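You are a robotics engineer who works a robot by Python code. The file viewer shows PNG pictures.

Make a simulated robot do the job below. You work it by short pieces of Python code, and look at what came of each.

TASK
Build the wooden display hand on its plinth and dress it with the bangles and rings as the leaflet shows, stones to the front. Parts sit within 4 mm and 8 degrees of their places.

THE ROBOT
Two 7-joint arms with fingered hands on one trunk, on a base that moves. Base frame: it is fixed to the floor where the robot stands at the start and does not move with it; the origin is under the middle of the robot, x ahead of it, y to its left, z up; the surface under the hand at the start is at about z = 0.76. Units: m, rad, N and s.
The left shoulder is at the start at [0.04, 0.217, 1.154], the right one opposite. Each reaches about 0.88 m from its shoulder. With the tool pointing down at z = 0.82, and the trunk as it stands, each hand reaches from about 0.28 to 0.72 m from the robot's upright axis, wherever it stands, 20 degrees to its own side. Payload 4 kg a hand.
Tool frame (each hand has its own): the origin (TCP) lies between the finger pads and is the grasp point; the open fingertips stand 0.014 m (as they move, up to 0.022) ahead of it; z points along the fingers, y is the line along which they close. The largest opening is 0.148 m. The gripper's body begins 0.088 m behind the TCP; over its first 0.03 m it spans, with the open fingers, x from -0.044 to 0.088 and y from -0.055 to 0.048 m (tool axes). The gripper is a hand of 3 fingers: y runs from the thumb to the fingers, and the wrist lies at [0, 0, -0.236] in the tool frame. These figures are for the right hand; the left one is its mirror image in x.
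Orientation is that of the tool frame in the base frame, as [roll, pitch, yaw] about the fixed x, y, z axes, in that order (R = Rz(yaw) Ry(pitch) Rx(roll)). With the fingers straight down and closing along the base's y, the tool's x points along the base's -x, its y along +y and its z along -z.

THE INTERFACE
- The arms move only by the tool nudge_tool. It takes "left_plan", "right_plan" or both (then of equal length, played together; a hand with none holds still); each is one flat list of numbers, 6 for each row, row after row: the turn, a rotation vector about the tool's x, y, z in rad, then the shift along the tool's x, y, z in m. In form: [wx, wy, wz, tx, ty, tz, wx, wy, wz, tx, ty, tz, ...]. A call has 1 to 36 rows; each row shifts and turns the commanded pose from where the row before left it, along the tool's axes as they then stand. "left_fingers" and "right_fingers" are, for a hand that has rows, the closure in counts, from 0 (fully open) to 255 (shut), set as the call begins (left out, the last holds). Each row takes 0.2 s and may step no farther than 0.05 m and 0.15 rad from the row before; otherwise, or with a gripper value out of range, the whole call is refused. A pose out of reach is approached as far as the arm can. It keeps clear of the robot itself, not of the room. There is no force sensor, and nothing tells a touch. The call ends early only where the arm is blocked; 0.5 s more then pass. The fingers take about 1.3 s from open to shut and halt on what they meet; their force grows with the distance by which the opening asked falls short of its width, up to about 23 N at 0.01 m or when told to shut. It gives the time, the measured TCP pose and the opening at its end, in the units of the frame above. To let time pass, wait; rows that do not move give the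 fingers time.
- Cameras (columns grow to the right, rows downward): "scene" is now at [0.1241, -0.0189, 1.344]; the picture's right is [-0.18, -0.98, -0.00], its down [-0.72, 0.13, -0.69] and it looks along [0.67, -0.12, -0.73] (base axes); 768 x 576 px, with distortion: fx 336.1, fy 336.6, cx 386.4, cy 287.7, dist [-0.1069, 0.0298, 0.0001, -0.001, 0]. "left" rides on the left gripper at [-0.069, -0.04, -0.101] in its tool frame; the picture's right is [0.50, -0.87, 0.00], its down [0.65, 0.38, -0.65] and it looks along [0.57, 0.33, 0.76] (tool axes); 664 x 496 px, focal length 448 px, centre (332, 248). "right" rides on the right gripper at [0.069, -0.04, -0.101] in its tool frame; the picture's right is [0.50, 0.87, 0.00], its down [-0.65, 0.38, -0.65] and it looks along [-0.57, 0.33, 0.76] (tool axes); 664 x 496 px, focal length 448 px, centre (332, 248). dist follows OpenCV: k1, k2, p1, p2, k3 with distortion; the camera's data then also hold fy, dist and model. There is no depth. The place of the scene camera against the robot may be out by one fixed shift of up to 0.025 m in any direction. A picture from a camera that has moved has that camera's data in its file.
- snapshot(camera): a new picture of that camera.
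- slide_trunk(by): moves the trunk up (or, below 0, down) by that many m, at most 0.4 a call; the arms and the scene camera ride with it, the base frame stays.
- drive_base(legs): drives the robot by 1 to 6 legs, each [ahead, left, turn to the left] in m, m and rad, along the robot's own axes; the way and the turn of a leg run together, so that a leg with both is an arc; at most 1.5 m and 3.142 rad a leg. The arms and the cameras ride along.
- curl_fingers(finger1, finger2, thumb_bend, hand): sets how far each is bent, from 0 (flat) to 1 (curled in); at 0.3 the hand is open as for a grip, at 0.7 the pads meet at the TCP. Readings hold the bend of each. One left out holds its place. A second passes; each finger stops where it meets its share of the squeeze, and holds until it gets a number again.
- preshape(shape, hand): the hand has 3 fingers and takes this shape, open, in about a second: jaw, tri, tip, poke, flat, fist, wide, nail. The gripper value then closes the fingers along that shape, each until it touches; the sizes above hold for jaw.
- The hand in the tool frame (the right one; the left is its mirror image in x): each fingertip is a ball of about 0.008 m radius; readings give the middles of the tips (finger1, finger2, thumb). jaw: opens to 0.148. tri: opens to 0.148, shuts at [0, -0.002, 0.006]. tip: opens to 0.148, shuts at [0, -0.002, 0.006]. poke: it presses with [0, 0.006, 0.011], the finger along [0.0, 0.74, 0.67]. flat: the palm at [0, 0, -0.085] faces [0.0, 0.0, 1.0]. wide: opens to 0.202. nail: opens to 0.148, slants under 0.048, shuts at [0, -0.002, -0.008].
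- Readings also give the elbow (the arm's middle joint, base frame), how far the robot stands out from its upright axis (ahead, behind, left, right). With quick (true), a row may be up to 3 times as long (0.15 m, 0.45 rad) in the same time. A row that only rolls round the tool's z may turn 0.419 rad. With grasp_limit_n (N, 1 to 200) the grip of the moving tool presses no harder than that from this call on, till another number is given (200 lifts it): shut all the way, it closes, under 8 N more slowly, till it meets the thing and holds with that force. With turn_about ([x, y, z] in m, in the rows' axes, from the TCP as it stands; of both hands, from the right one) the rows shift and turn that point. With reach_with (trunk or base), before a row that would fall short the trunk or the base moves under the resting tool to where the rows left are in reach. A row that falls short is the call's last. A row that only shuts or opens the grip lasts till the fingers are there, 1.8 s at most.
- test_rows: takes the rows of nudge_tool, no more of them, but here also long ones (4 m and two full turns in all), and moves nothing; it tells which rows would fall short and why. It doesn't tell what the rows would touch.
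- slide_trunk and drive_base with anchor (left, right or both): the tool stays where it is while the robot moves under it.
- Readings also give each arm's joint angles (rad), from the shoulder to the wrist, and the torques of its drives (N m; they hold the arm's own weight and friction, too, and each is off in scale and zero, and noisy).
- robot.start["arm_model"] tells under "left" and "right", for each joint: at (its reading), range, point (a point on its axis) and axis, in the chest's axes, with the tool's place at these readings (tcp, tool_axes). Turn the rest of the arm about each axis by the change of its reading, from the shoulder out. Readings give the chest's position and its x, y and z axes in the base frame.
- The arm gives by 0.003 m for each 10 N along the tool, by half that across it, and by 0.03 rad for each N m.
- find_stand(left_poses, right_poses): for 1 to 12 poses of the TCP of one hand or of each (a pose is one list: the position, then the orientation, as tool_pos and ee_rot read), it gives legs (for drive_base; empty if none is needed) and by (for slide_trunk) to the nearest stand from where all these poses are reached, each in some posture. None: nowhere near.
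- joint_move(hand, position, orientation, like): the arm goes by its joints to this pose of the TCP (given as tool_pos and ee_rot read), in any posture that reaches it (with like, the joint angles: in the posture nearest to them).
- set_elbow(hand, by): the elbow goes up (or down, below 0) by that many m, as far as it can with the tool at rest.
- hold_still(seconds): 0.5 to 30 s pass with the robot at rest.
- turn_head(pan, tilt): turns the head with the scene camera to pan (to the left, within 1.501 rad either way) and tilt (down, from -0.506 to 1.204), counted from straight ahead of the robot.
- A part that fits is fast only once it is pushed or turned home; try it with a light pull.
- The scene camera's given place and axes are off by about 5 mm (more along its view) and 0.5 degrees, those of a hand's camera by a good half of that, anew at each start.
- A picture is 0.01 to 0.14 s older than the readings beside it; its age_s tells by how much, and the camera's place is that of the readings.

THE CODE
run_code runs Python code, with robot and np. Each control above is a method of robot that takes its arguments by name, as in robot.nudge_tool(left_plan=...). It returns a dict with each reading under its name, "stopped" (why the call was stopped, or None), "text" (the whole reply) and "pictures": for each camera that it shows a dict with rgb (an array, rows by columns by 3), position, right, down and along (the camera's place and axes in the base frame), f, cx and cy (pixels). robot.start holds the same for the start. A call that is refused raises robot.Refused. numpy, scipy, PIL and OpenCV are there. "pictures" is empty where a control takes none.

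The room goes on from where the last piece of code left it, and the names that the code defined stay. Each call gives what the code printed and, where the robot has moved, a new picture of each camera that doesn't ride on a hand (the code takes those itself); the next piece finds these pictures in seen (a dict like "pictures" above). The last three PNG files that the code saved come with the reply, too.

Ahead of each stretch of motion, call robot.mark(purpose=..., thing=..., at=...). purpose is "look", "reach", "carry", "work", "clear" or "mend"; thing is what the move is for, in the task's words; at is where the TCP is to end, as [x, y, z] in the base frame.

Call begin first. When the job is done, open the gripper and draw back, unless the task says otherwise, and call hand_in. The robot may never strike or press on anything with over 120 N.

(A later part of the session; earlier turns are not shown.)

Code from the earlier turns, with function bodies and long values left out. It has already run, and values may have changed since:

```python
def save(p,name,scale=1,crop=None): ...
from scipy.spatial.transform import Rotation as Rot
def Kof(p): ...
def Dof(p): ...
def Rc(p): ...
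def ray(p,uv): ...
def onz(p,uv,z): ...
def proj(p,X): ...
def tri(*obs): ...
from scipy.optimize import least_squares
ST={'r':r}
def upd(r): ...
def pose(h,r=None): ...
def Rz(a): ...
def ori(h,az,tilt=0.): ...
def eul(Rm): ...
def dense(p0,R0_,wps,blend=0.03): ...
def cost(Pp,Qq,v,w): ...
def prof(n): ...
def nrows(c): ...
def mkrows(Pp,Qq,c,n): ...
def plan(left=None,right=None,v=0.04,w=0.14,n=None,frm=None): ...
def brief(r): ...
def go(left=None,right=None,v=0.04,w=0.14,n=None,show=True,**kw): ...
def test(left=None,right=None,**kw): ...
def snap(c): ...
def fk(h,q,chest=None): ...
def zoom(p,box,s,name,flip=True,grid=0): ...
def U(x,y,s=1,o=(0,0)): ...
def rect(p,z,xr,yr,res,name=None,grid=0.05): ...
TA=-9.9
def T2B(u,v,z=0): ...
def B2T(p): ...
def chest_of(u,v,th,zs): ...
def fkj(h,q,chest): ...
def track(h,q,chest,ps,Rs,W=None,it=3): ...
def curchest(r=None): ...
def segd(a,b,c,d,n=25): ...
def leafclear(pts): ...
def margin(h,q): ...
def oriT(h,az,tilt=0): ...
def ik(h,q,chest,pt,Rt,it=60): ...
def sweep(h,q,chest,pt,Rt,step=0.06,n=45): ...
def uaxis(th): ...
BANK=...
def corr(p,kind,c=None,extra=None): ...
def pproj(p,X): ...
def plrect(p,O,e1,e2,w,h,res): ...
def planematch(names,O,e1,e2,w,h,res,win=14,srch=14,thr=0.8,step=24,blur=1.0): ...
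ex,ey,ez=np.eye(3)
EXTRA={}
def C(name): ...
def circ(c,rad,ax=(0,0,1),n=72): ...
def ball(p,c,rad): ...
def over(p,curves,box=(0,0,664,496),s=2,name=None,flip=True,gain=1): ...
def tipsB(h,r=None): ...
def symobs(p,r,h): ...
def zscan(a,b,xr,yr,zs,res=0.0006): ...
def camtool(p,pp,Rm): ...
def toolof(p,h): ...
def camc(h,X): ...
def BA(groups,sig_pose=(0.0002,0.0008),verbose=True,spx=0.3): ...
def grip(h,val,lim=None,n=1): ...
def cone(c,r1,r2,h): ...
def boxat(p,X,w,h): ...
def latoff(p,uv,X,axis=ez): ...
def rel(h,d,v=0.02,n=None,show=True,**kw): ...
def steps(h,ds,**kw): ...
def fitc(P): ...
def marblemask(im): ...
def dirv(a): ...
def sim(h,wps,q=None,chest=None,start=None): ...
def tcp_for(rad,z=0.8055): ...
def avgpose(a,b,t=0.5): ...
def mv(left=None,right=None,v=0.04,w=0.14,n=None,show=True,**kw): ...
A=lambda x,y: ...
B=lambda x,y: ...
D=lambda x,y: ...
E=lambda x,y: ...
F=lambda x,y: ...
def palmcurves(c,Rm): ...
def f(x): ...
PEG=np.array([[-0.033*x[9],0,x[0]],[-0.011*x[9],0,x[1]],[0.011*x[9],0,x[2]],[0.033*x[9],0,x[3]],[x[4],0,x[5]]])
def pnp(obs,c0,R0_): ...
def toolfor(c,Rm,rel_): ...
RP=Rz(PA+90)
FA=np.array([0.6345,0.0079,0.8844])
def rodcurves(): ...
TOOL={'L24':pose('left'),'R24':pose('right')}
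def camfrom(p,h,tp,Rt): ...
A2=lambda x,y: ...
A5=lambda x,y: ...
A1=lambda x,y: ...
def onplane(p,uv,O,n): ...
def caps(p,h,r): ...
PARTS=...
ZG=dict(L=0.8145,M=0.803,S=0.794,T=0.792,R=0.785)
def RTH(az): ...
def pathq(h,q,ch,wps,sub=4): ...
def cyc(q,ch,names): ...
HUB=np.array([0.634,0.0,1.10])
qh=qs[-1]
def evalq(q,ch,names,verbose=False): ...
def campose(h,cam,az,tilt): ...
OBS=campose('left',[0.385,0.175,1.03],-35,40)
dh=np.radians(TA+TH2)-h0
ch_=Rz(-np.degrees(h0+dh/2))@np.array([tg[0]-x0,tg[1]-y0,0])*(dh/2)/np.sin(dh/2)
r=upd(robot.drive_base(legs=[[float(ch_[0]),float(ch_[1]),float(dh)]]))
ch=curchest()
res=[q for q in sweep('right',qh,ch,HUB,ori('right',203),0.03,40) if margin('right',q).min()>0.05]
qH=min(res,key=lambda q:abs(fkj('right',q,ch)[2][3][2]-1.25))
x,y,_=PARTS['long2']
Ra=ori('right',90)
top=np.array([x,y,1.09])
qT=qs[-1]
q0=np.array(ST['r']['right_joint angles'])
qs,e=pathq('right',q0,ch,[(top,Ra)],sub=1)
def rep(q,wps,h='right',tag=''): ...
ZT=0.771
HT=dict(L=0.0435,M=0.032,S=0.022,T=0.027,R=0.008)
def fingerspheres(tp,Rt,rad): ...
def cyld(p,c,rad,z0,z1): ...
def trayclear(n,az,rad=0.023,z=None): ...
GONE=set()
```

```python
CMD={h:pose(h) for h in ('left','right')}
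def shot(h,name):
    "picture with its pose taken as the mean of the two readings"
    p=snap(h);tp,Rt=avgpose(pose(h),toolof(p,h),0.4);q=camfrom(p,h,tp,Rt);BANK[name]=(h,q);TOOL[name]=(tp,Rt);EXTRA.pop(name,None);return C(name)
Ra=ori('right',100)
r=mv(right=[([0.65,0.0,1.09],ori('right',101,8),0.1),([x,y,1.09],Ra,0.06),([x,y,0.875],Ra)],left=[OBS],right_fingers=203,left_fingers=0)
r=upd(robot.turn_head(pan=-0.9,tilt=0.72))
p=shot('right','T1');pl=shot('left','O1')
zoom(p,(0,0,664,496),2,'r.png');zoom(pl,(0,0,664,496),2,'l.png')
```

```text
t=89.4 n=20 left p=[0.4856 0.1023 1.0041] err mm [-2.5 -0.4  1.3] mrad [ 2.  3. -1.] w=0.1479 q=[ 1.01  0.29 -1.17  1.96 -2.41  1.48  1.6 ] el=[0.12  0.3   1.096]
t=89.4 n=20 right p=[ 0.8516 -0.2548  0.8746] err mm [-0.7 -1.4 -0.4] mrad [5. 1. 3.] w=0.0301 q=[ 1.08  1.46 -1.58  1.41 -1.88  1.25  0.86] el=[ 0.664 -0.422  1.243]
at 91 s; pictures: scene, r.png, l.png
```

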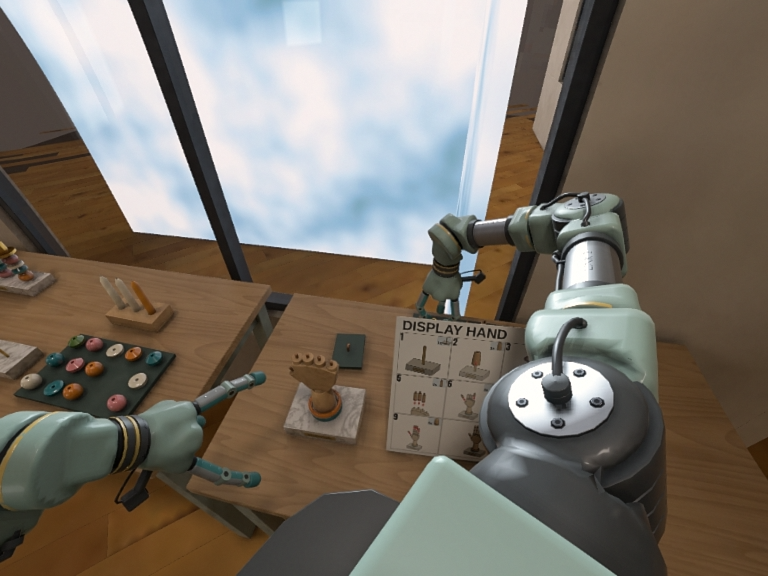

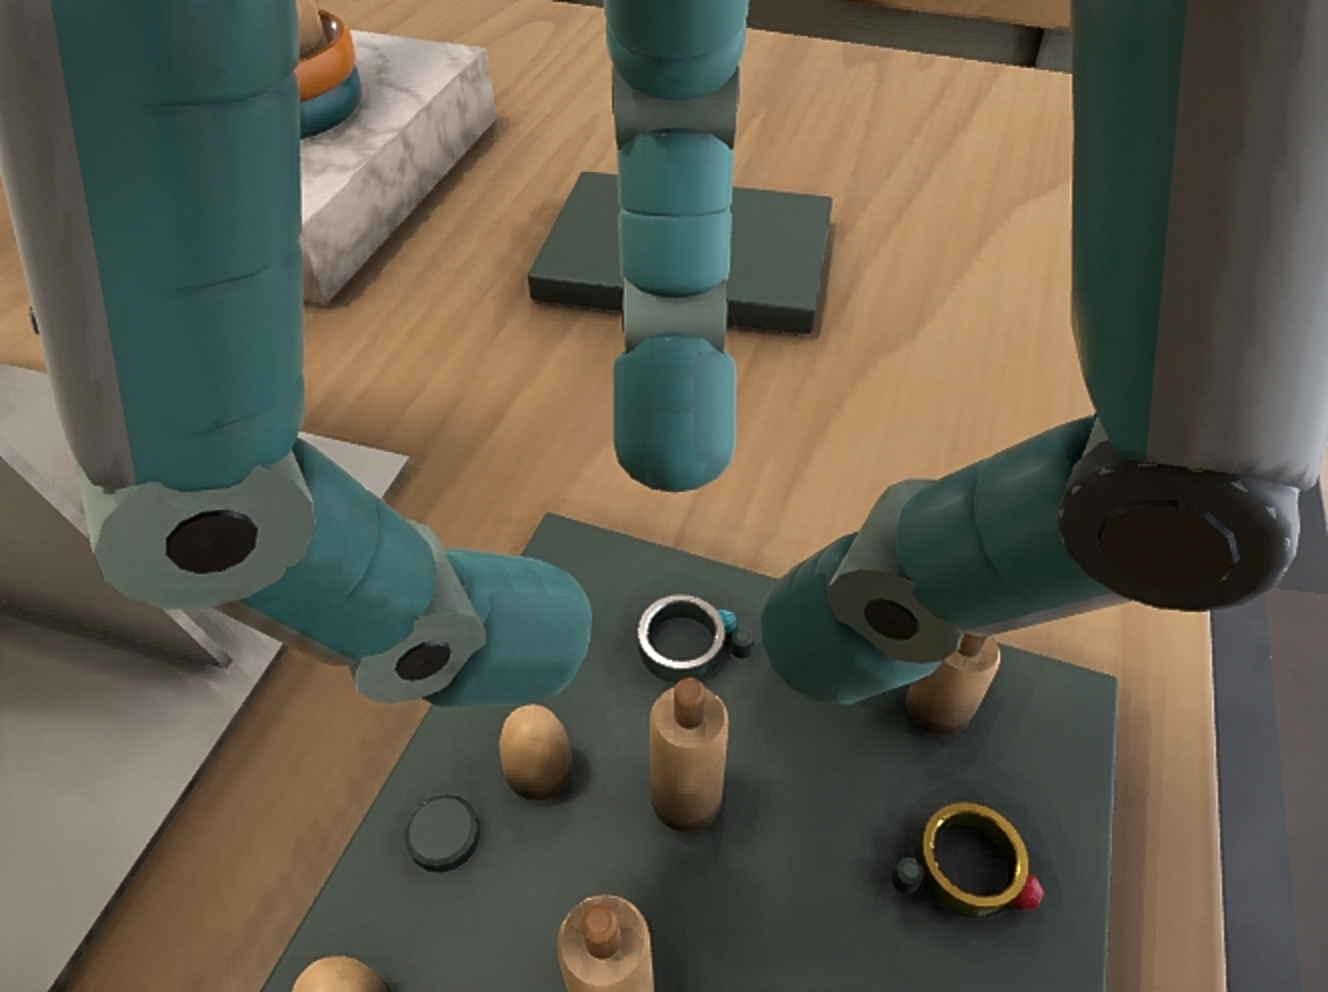

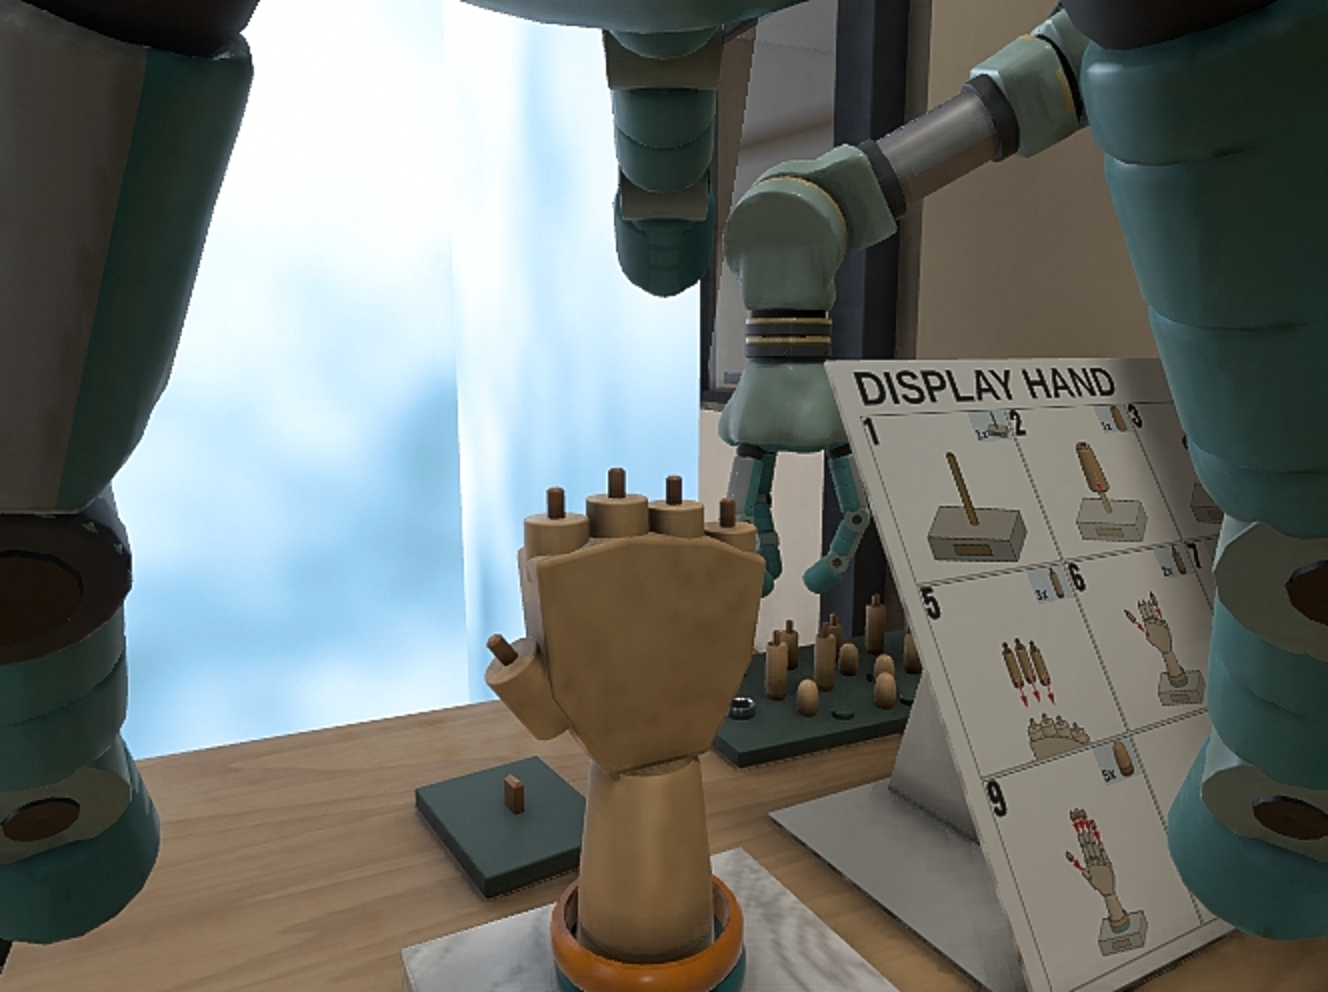

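```python
from scipy.ndimage import map_coordinates,gaussian_filter
def frame(ax):
    ax=np.array(ax,float)/np.linalg.norm(ax);return ax
def sil(p,c,ax,rad,h):
    "two silhouette points of the cylinder (base c, axis ax) at height h"
    X=c+ax*h;v=p['position']-X;v=v-ax*(v@ax);D=np.linalg.norm(v);v/=D;l=np.cross(ax,v);a=rad/D;b=np.sqrt(1-a*a)
    return X+rad*(a*v+b*l),X+rad*(a*v-b*l)
def sides(p,c,ax,rad,h0,h1,n=10):
    S=[sil(p,c,ax,rad,h) for h in np.linspace(h0,h1,n)];return [np.array([s[0] for s in S]),np.array([s[1] for s in S])]
def arc(p,c,ax,rad,h,a0,a1,n=12):
    "angles from the direction toward the camera"
    X=c+ax*h;v=p['position']-X;v=v-ax*(v@ax);v/=np.linalg.norm(v);l=np.cross(ax,v);t=np.radians(np.linspace(a0,a1,n))
    return X+rad*(np.cos(t)[:,None]*v+np.sin(t)[:,None]*l)
def edges(p,curve,srch=3.,tang=1):
    "for each curve point: normal (px) and signed offset to the strongest colour edge, and its strength"
    uv=pproj(p,curve);t=np.gradient(uv,axis=0);t/=np.linalg.norm(t,axis=1)[:,None];n=np.c_[-t[:,1],t[:,0]]
    s=np.arange(-srch-0.5,srch+0.51,0.25);im=p.setdefault('_g',None)
    if im is None: im=p['_g']=[gaussian_filter(np.sqrt(p['rgb'][...,k].astype(float)),0.6) for k in range(3)]
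    G=0
    for k in range(3):
        v=0
        for tt in np.linspace(-tang,tang,3):
            Pp=uv[:,None]+s[None,:,None]*n[:,None]+tt*t[:,None]-0.5;v=v+map_coordinates(im[k],[Pp[...,1],Pp[...,0]],order=3,mode='nearest',prefilter=False)
        G=G+((v[:,4:]-v[:,:-4])/3)**2
    G=np.sqrt(G);ss=s[2:-2];j=np.argmax(G*np.exp(-ss**2/(2*(srch*1.2)**2)),1);j=np.clip(j,1,len(ss)-2);i=np.arange(len(j))
    a,b,c=G[i,j-1],G[i,j],G[i,j+1];off=ss[j]+0.25*np.clip(0.5*(a-c)/np.minimum(a-2*b+c,-1e-9),-1,1)
    return uv,n,off,b
def efit(model,x0,sig,srch=(5,3,2,1.5),verbose=False):
    "model(x) -> list of (picture, 3D curve); sig: prior sigmas"
    x=np.array(x0,float);x0=x.copy();sig=np.array(sig,float)
    for sr in srch:
        E_=[edges(p,cv,sr) for p,cv in model(x)]
        def f(z):
            xx=x0+z*sig;out=[]
            for (p,cv),(uv,n,off,b) in zip(model(xx),E_): out.append((((pproj(p,cv)-uv)*n).sum(1)-off)*np.minimum(1,b/0.6)/0.35)
            return np.concatenate(out)
        def g(z):
            e=f(z);k=max(1.0,sr/1.5);return np.r_[np.sign(e)*k*np.sqrt(np.log1p((e/k)**2)),z]
        s=least_squares(g,(x-x0)/sig);x=x0+s.x*sig
    e=f(s.x);sd=np.sqrt(np.diag(np.linalg.inv(s.jac.T@s.jac)))*sig
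    if verbose: print('fit',x,'sd',sd,'med px %.2f'%(np.median(np.abs(e))*0.35))
    return x,np.median(np.abs(e))*0.35
def segcurves(p,c,ax,H,r=0.008,pl=0.0095):
    return sides(p,c,ax,r,0.004,H-0.002)+[arc(p,c,ax,r,H-0.0005,110,250),arc(p,c,ax,0.003,H,-70,70,8)]+sides(p,c,ax,0.003,H+0.001,H+pl-0.0015,5)+[arc(p,c,ax,0.0027,H+pl-0.0005,120,240,6),arc(p,c,ax,r-0.0005,0.001,-55,55,8)]
p=C('T1');pl=C('O1')
top=onz(p,U(689,690,2),0.824);print(top)
m=lambda z:[(p,cv) for cv in segcurves(p,np.array([z[0],z[1],ZT]),ez,z[2],z[3],z[4])]
z,_=efit(m,[top[0],top[1],0.0435,0.008,0.0095],[0.003,0.003,0.002,0.001,0.001],verbose=True)
over(p,[cv for _,cv in m(z)],(300,325,390,425),11,'r.png',gain=1.3);zoom(pl,(225,215,465,385),7,'l.png')
```

```text
[ 0.8531 -0.2537  0.824 ]
fit [ 0.8532 -0.2532  0.0425  0.0079  0.01  ] sd [0.     0.0001 0.0003 0.     0.0002] med px 0.25
at 91 s; pictures: r.png, l.png
```

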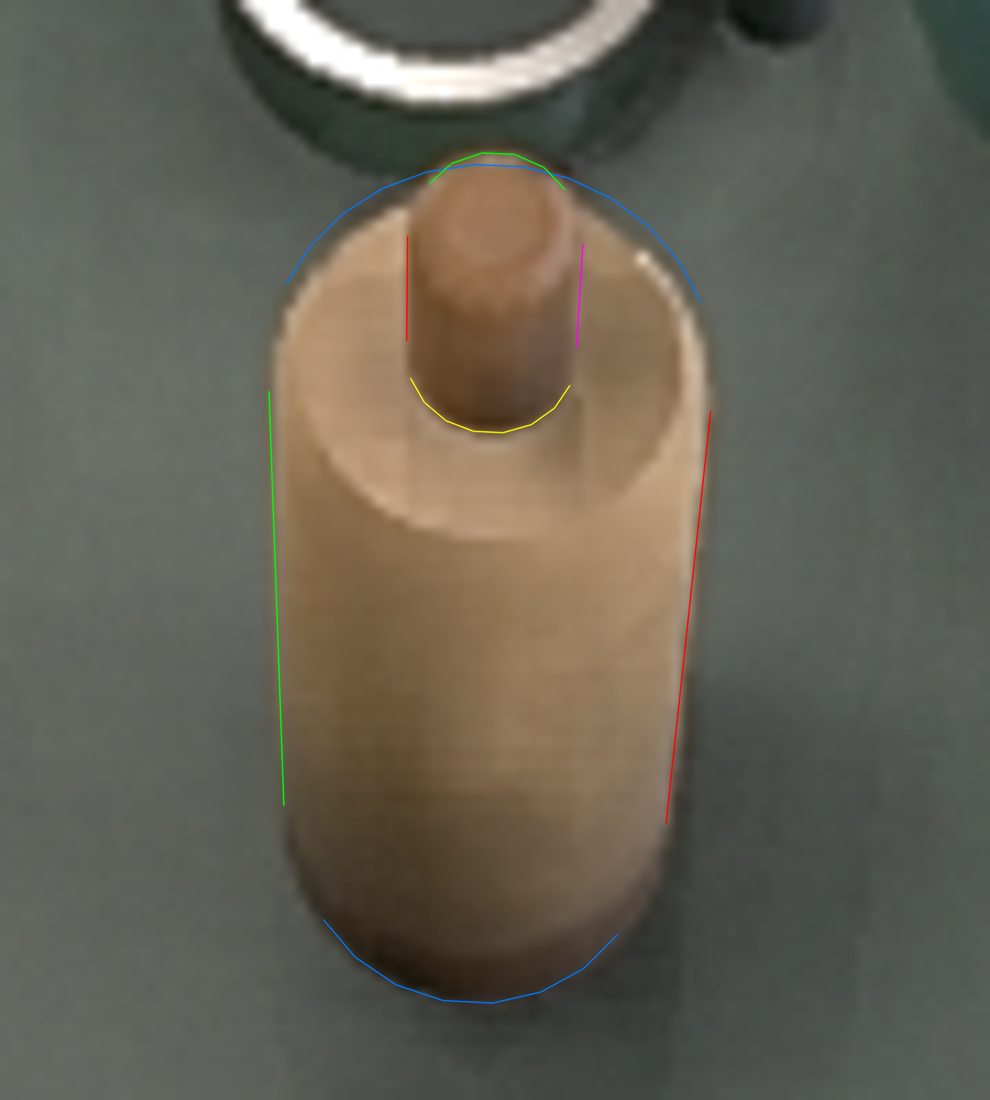

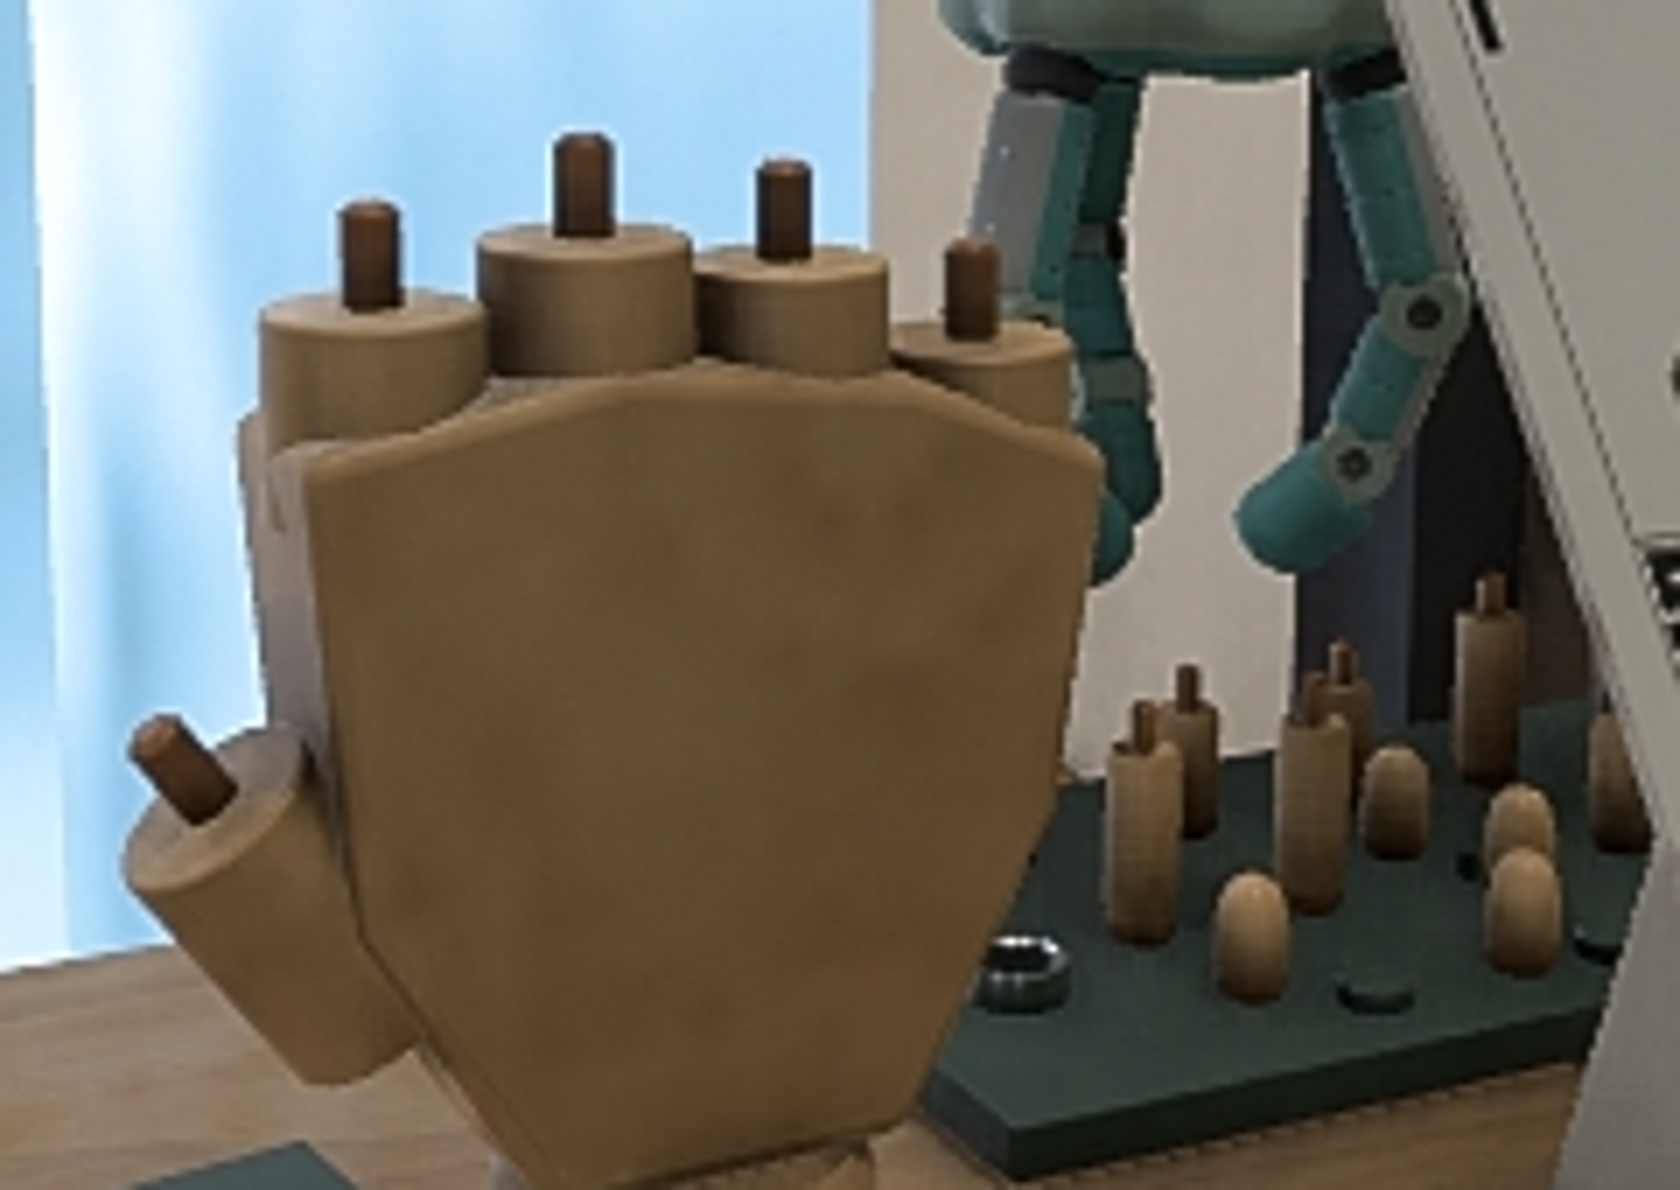

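```python
def segcurves(p,c,ax,H,r=0.008,pl=0.0098,lo=0.004,hi=None,bottom=True):
    out=sides(p,c,ax,r-0.0001,lo,hi or H-0.002)+[arc(p,c,ax,0.0071,H-0.0003,115,150,4),arc(p,c,ax,0.0071,H-0.0003,210,245,4),arc(p,c,ax,0.003,H,-70,70,8)]+sides(p,c,ax,0.003,H+0.001,H+pl-0.0015,5)+[arc(p,c,ax,0.0027,H+pl-0.0005,120,240,6)]
    return out+([arc(p,c,ax,r-0.0005,0.001,-55,55,8)] if bottom else [])
HT['L']=0.0425
def locate(p,n,show=True):
    x,y,k=PARTS[n];m=lambda z:[(p,cv) for cv in segcurves(p,np.array([z[0],z[1],ZT+z[2]]),ez,HT[k]+z[3])]
    z,e=efit(m,[x,y,0,0],[0.003,0.003,0.0005,0.0007],srch=(7,4,2,1.5));print(n,z,'res %.2f'%e)
    return z,[cv for _,cv in m(z)]
z,cv=locate(p,'long2')
r=mv(right=[([z[0]+0.0004,z[1]+0.0007,0.8125],Ra)],v=0.025)
p=shot('right','T2');z,cv=locate(p,'long2');print(TOOL['T2'][0]);over(p,cv+[(ball(p,TOOL['T2'][0]+TOOL['T2'][1]@t,0.008),0) for t in np.array(r['right_fingertips'])],(200,150,470,420),4,'r.png',gain=1.2)
```

```text
long2 [ 0.8532 -0.2532  0.0001 -0.0001] res 0.19
t=91.9 n=3 right p=[ 0.8547 -0.2525  0.8104] err mm [ 1.1  0.  -2.1] mrad [3. 2. 2.] w=0.0301 q=[ 0.95  1.35 -1.59  1.26 -1.78  1.08  0.86] el=[ 0.674 -0.396  1.216]
long2 [ 0.8532 -0.2526  0.0001  0.0003] res 0.24
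[ 0.854  -0.2526  0.8095]
at 92 s; pictures: scene, r.png
```

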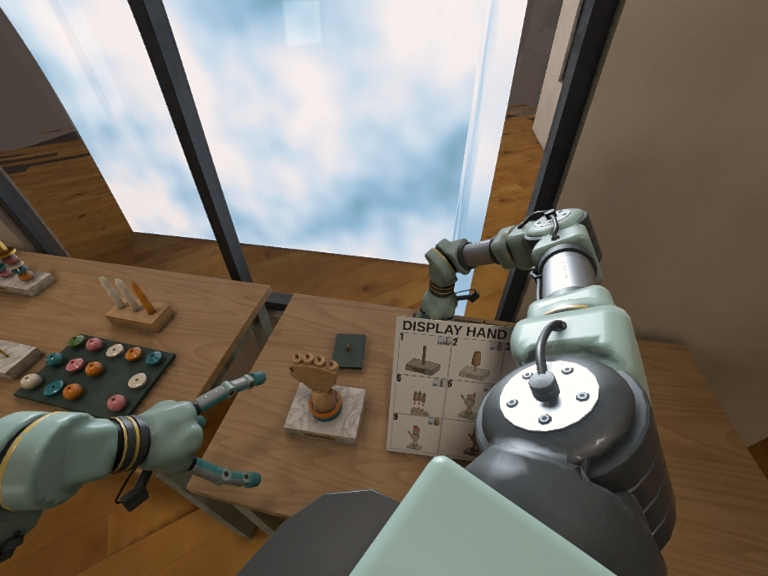

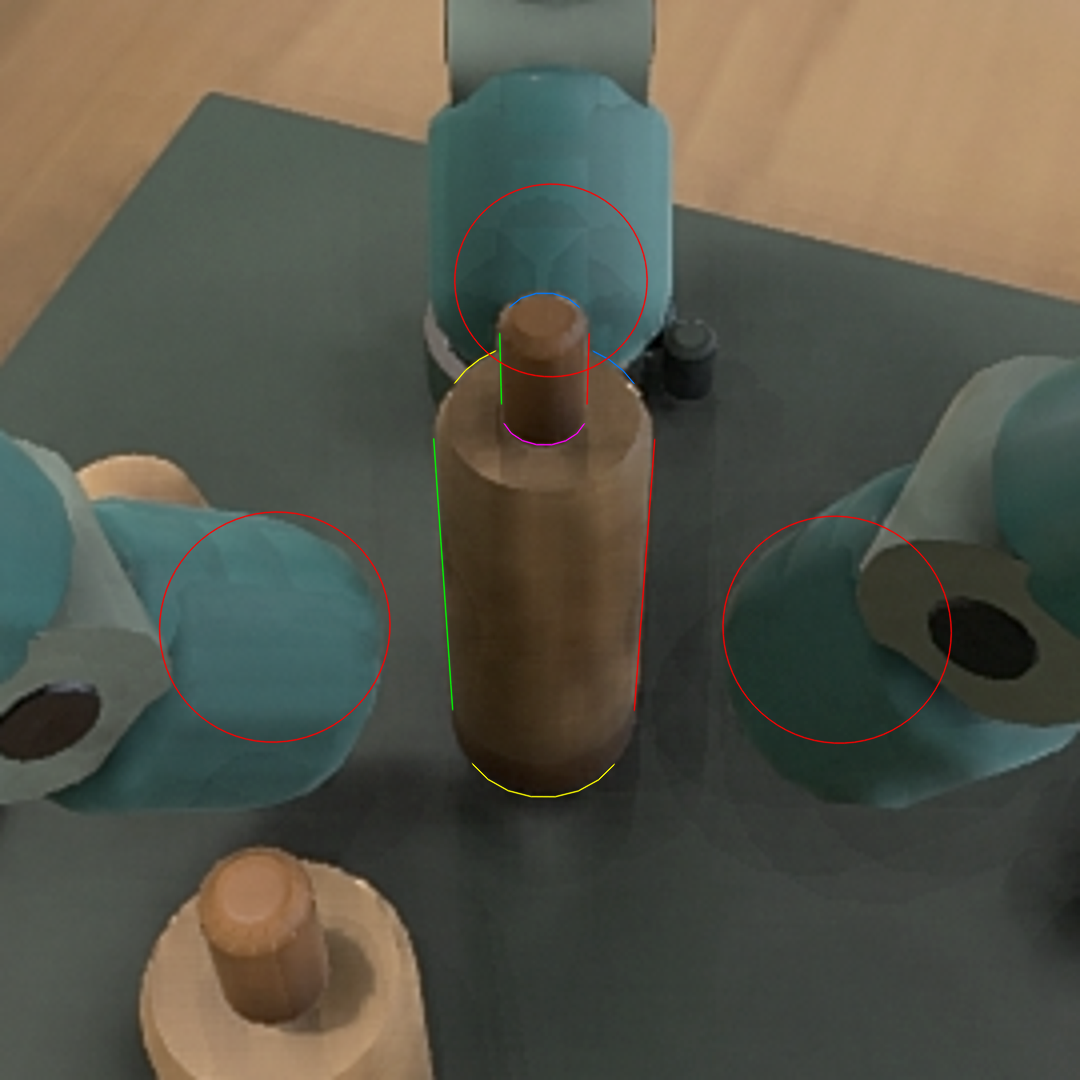

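```python
r=grip('right',255,10)
p=shot('right','T3');zoom(p,(200,150,470,420),4,'r.png')
def prof(n):
    "speed of each row as a share of the top speed"
    s=np.ones(n);up=[0.35,0.7];dn=[0.12,0.35,0.62,0.85]
    if n>=8: s[:2]=up;s[-4:]=dn[::-1]
    elif n>=5: s[0]=0.5;s[-3:]=[0.75,0.42,0.15]
    elif n>=3: s[0]=0.7;s[-1]=0.3
    elif n==2: s[-1]=0.5
    return np.cumsum(s)/s.sum(),s.sum()
def palmfit(p,c0,R0_,use=(0,1,2,3,4),pri=(0.002,0.03)):
    def m(z):
        Rm=Rot.from_rotvec(z[3:6]).as_matrix()@R0_;c=c0+z[:3];out=[]
        for i in use:
            b,ax=seat(i,c,Rm);out+=sides(p,b,ax,0.003,0.002,0.008,5)+[arc(p,b,ax,0.0024,0.0098,130,230,4)]
        return [(p,cv) for cv in out]
    z,e=efit(m,np.zeros(6),[pri[0]]*3+[pri[1]]*3);return c0+z[:3],Rot.from_rotvec(z[3:]).as_matrix()@R0_,e,[cv for _,cv in m(z)]
TH=33.
def seat(i,c,Rm):
    ax=Rm@(ez if i<4 else np.array([np.sin(np.radians(TH)),0,np.cos(np.radians(TH))]));return c+Rm@PEG[i]-0.0098*ax,ax
uv=[(487,230),(541,248),(628,327),(751,517),(852,914)]
PALM=pnp([(C('L24'),X,U(*a,2)) for X,a in zip(PEG,uv)],FA,RP)[:2];PALM=(np.array([0.634,0.0085,0.8855]),PALM[1])
c,Rm,e,cv=palmfit(pl,*PALM,pri=(0.002,0.01));print(c,np.degrees(Rot.from_matrix(Rm@RP.T).as_rotvec()),e)
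over(pl,cv+[circ(*[seat(i,c,Rm)[0],0.0105,seat(i,c,Rm)[1]]) for i in range(5)],(235,225,395,375),9,'l.png')
```

```text
t 93.3 None right p [0.855, -0.2527, 0.8106] w 0.0127 [[0.0117, 0.0072, 0.0046], [-0.0111, 0.0069, 0.0046], [-0.0002, -0.0118, 0.0047]]
[0.6331 0.0083 0.8861] [ 0.5665  0.351  -0.2931] 0.311024313298942
at 93 s; pictures: scene, r.png, l.png
```

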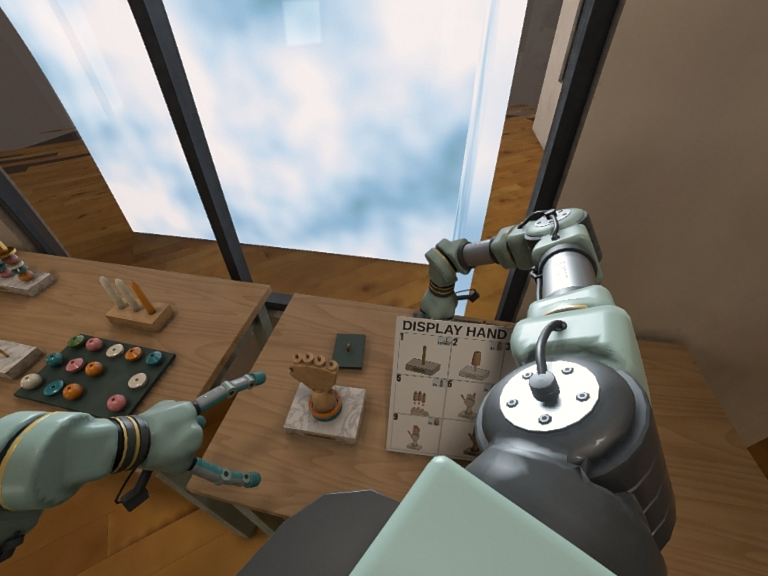

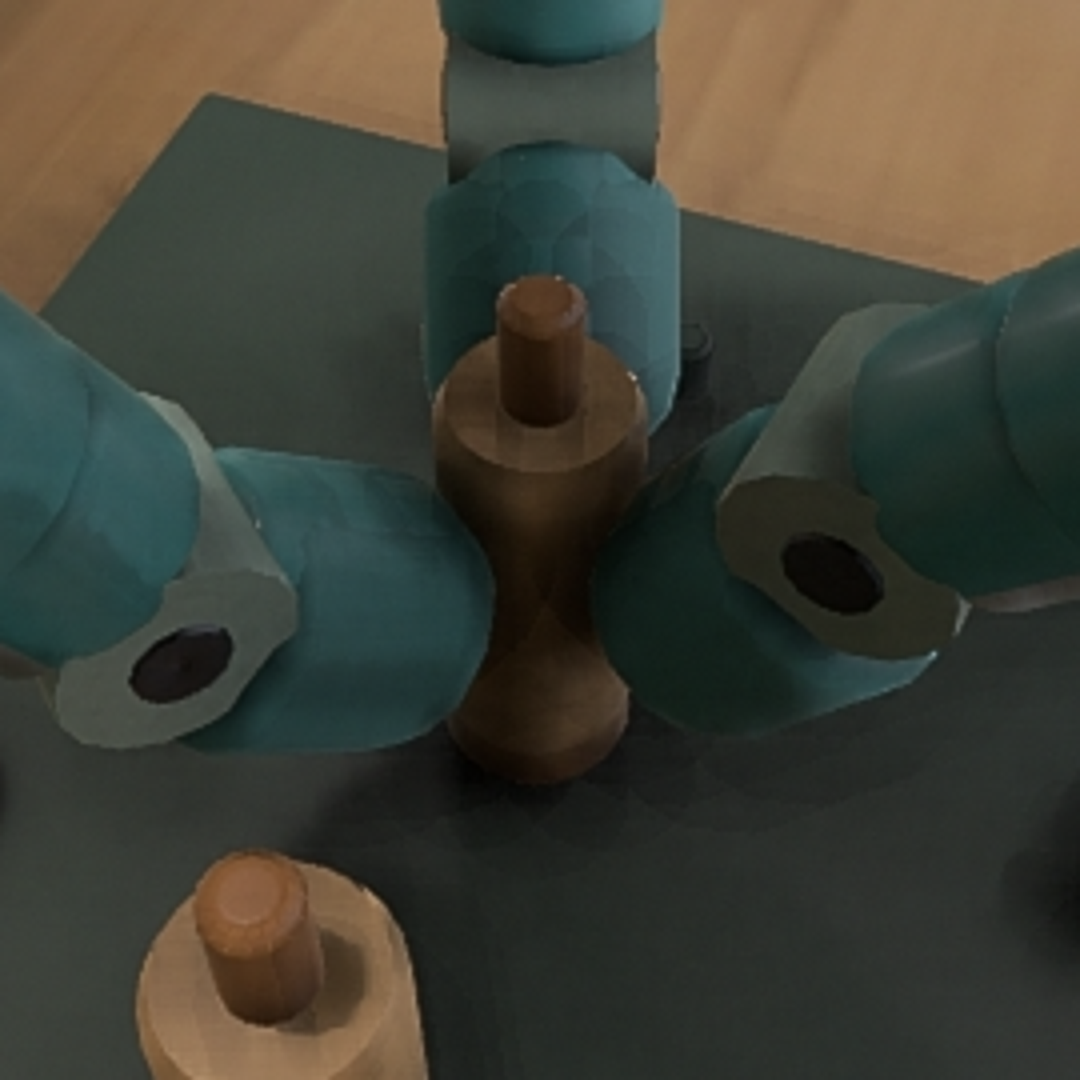

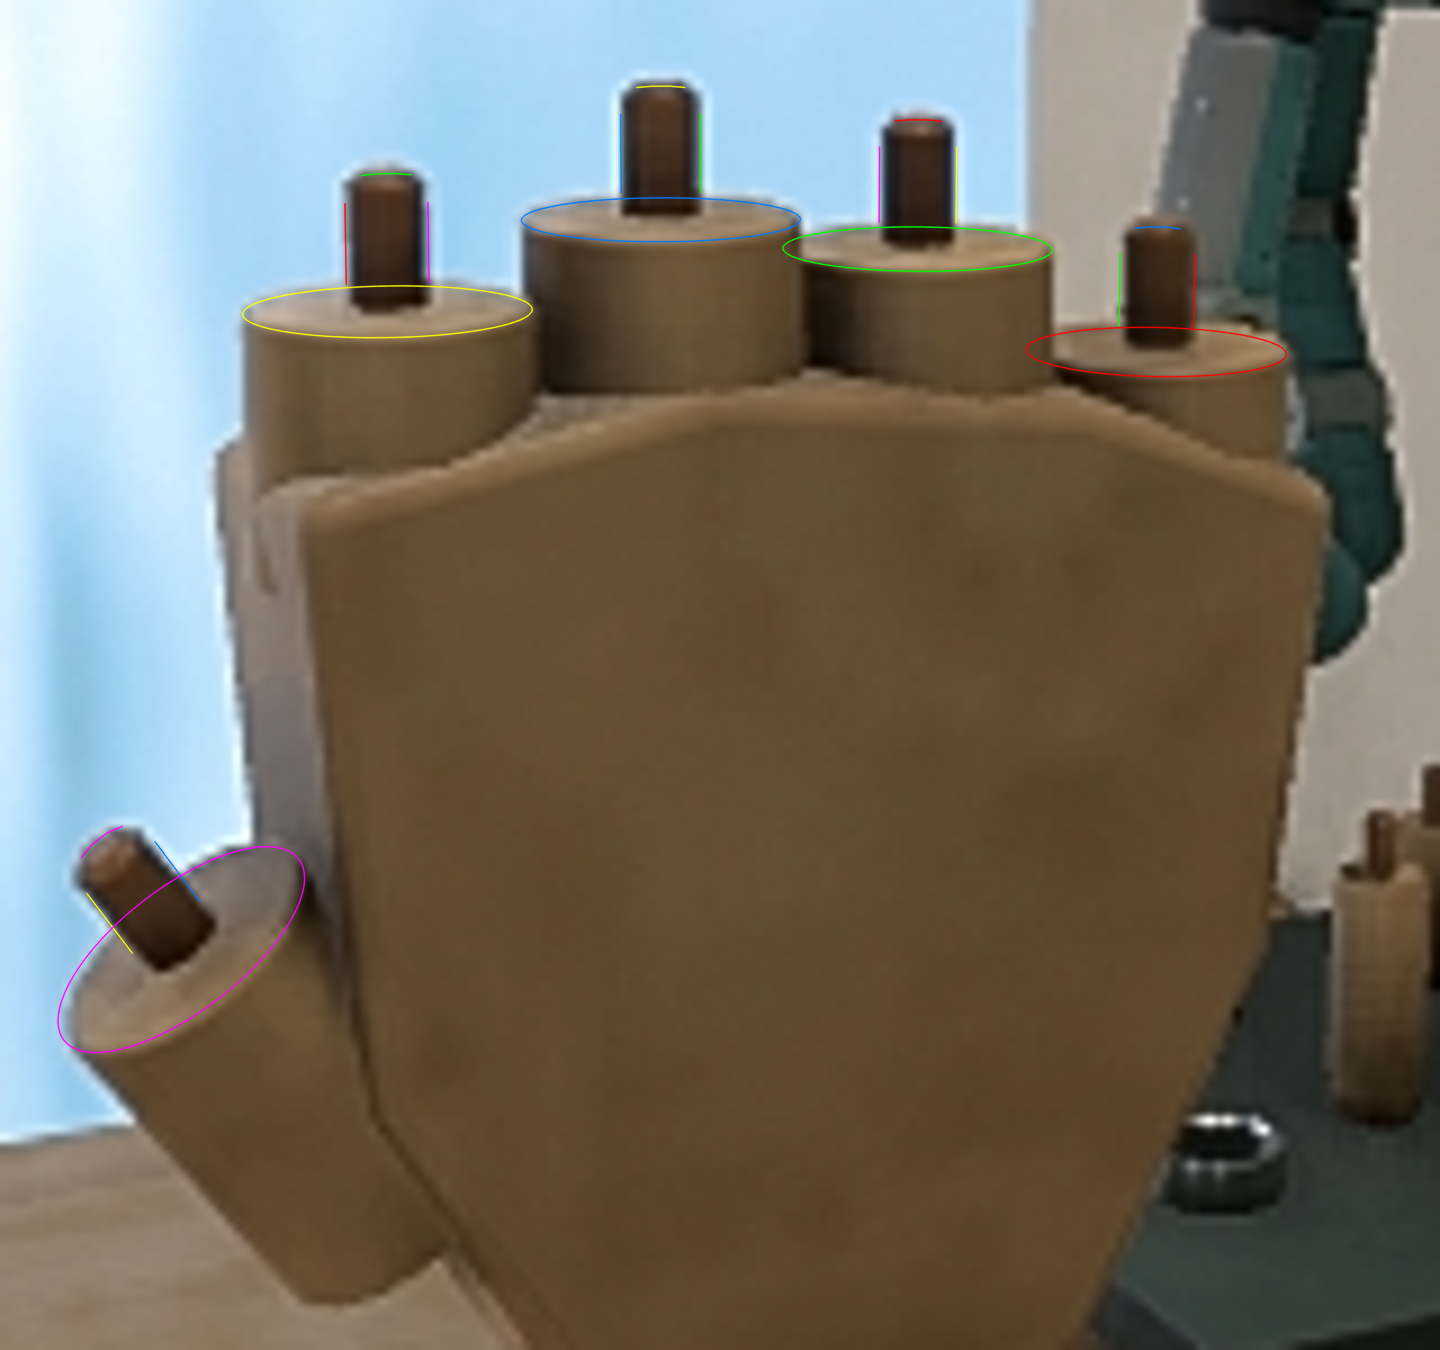

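```python
PALM=(c,Rm);RB=ori('right',203);RA=ori('right',143)
b,ax=seat(1,*PALM);print(b,ax)
c0=CMD['right'][0];hov=b+[0,0,0.0098+0.007+0.0378]
wp=[(c0+[0,0,0.07],Ra,0.01),([c0[0],c0[1],1.09],Ra,0.06),(hov+[0,0,0.055],RB,0.03),(hov,RB)]
rep(np.array(ST['r']['right_joint angles']),wp)
robot.mark(purpose="carry", thing="long finger piece", at=[float(v) for v in b+[0,0,0.038]])
r=mv(right=wp)
p=shot('right','H1');pl=shot('left','O2');print(r['right_fingertips'],pl['position'],C('O1')['position'])
zoom(p,(180,160,500,496),4,'r.png');zoom(pl,(235,130,425,310),7,'l.png')
```

```text
[ 0.6323 -0.0035  0.9769] [ 0.0061 -0.0099  0.9999]
 q [ 1.4   1.05 -1.38  2.09 -2.3   2.03 -0.17] el [ 0.707 -0.272  1.247] leaf 0.130 marg [1.44 1.   0.97 0.43 0.55 0.7  2.14] err 0.0000
t=98.4 n=23 right p=[ 0.633  -0.0025  1.0313] err mm [ 0.7  1.  -0.2] mrad [ 4.  2. -0.] w=0.0128 q=[ 1.42  1.06 -1.41  2.11 -2.28  1.99 -0.14] el=[ 0.705 -0.274  1.252]
[[0.0117, 0.007, 0.0053], [-0.0117, 0.0064, 0.005], [-0.0002, -0.0118, 0.0047]] [0.3796 0.1761 1.0322] [0.3796 0.176  1.0321]
at 98 s; pictures: scene, r.png, l.png
```

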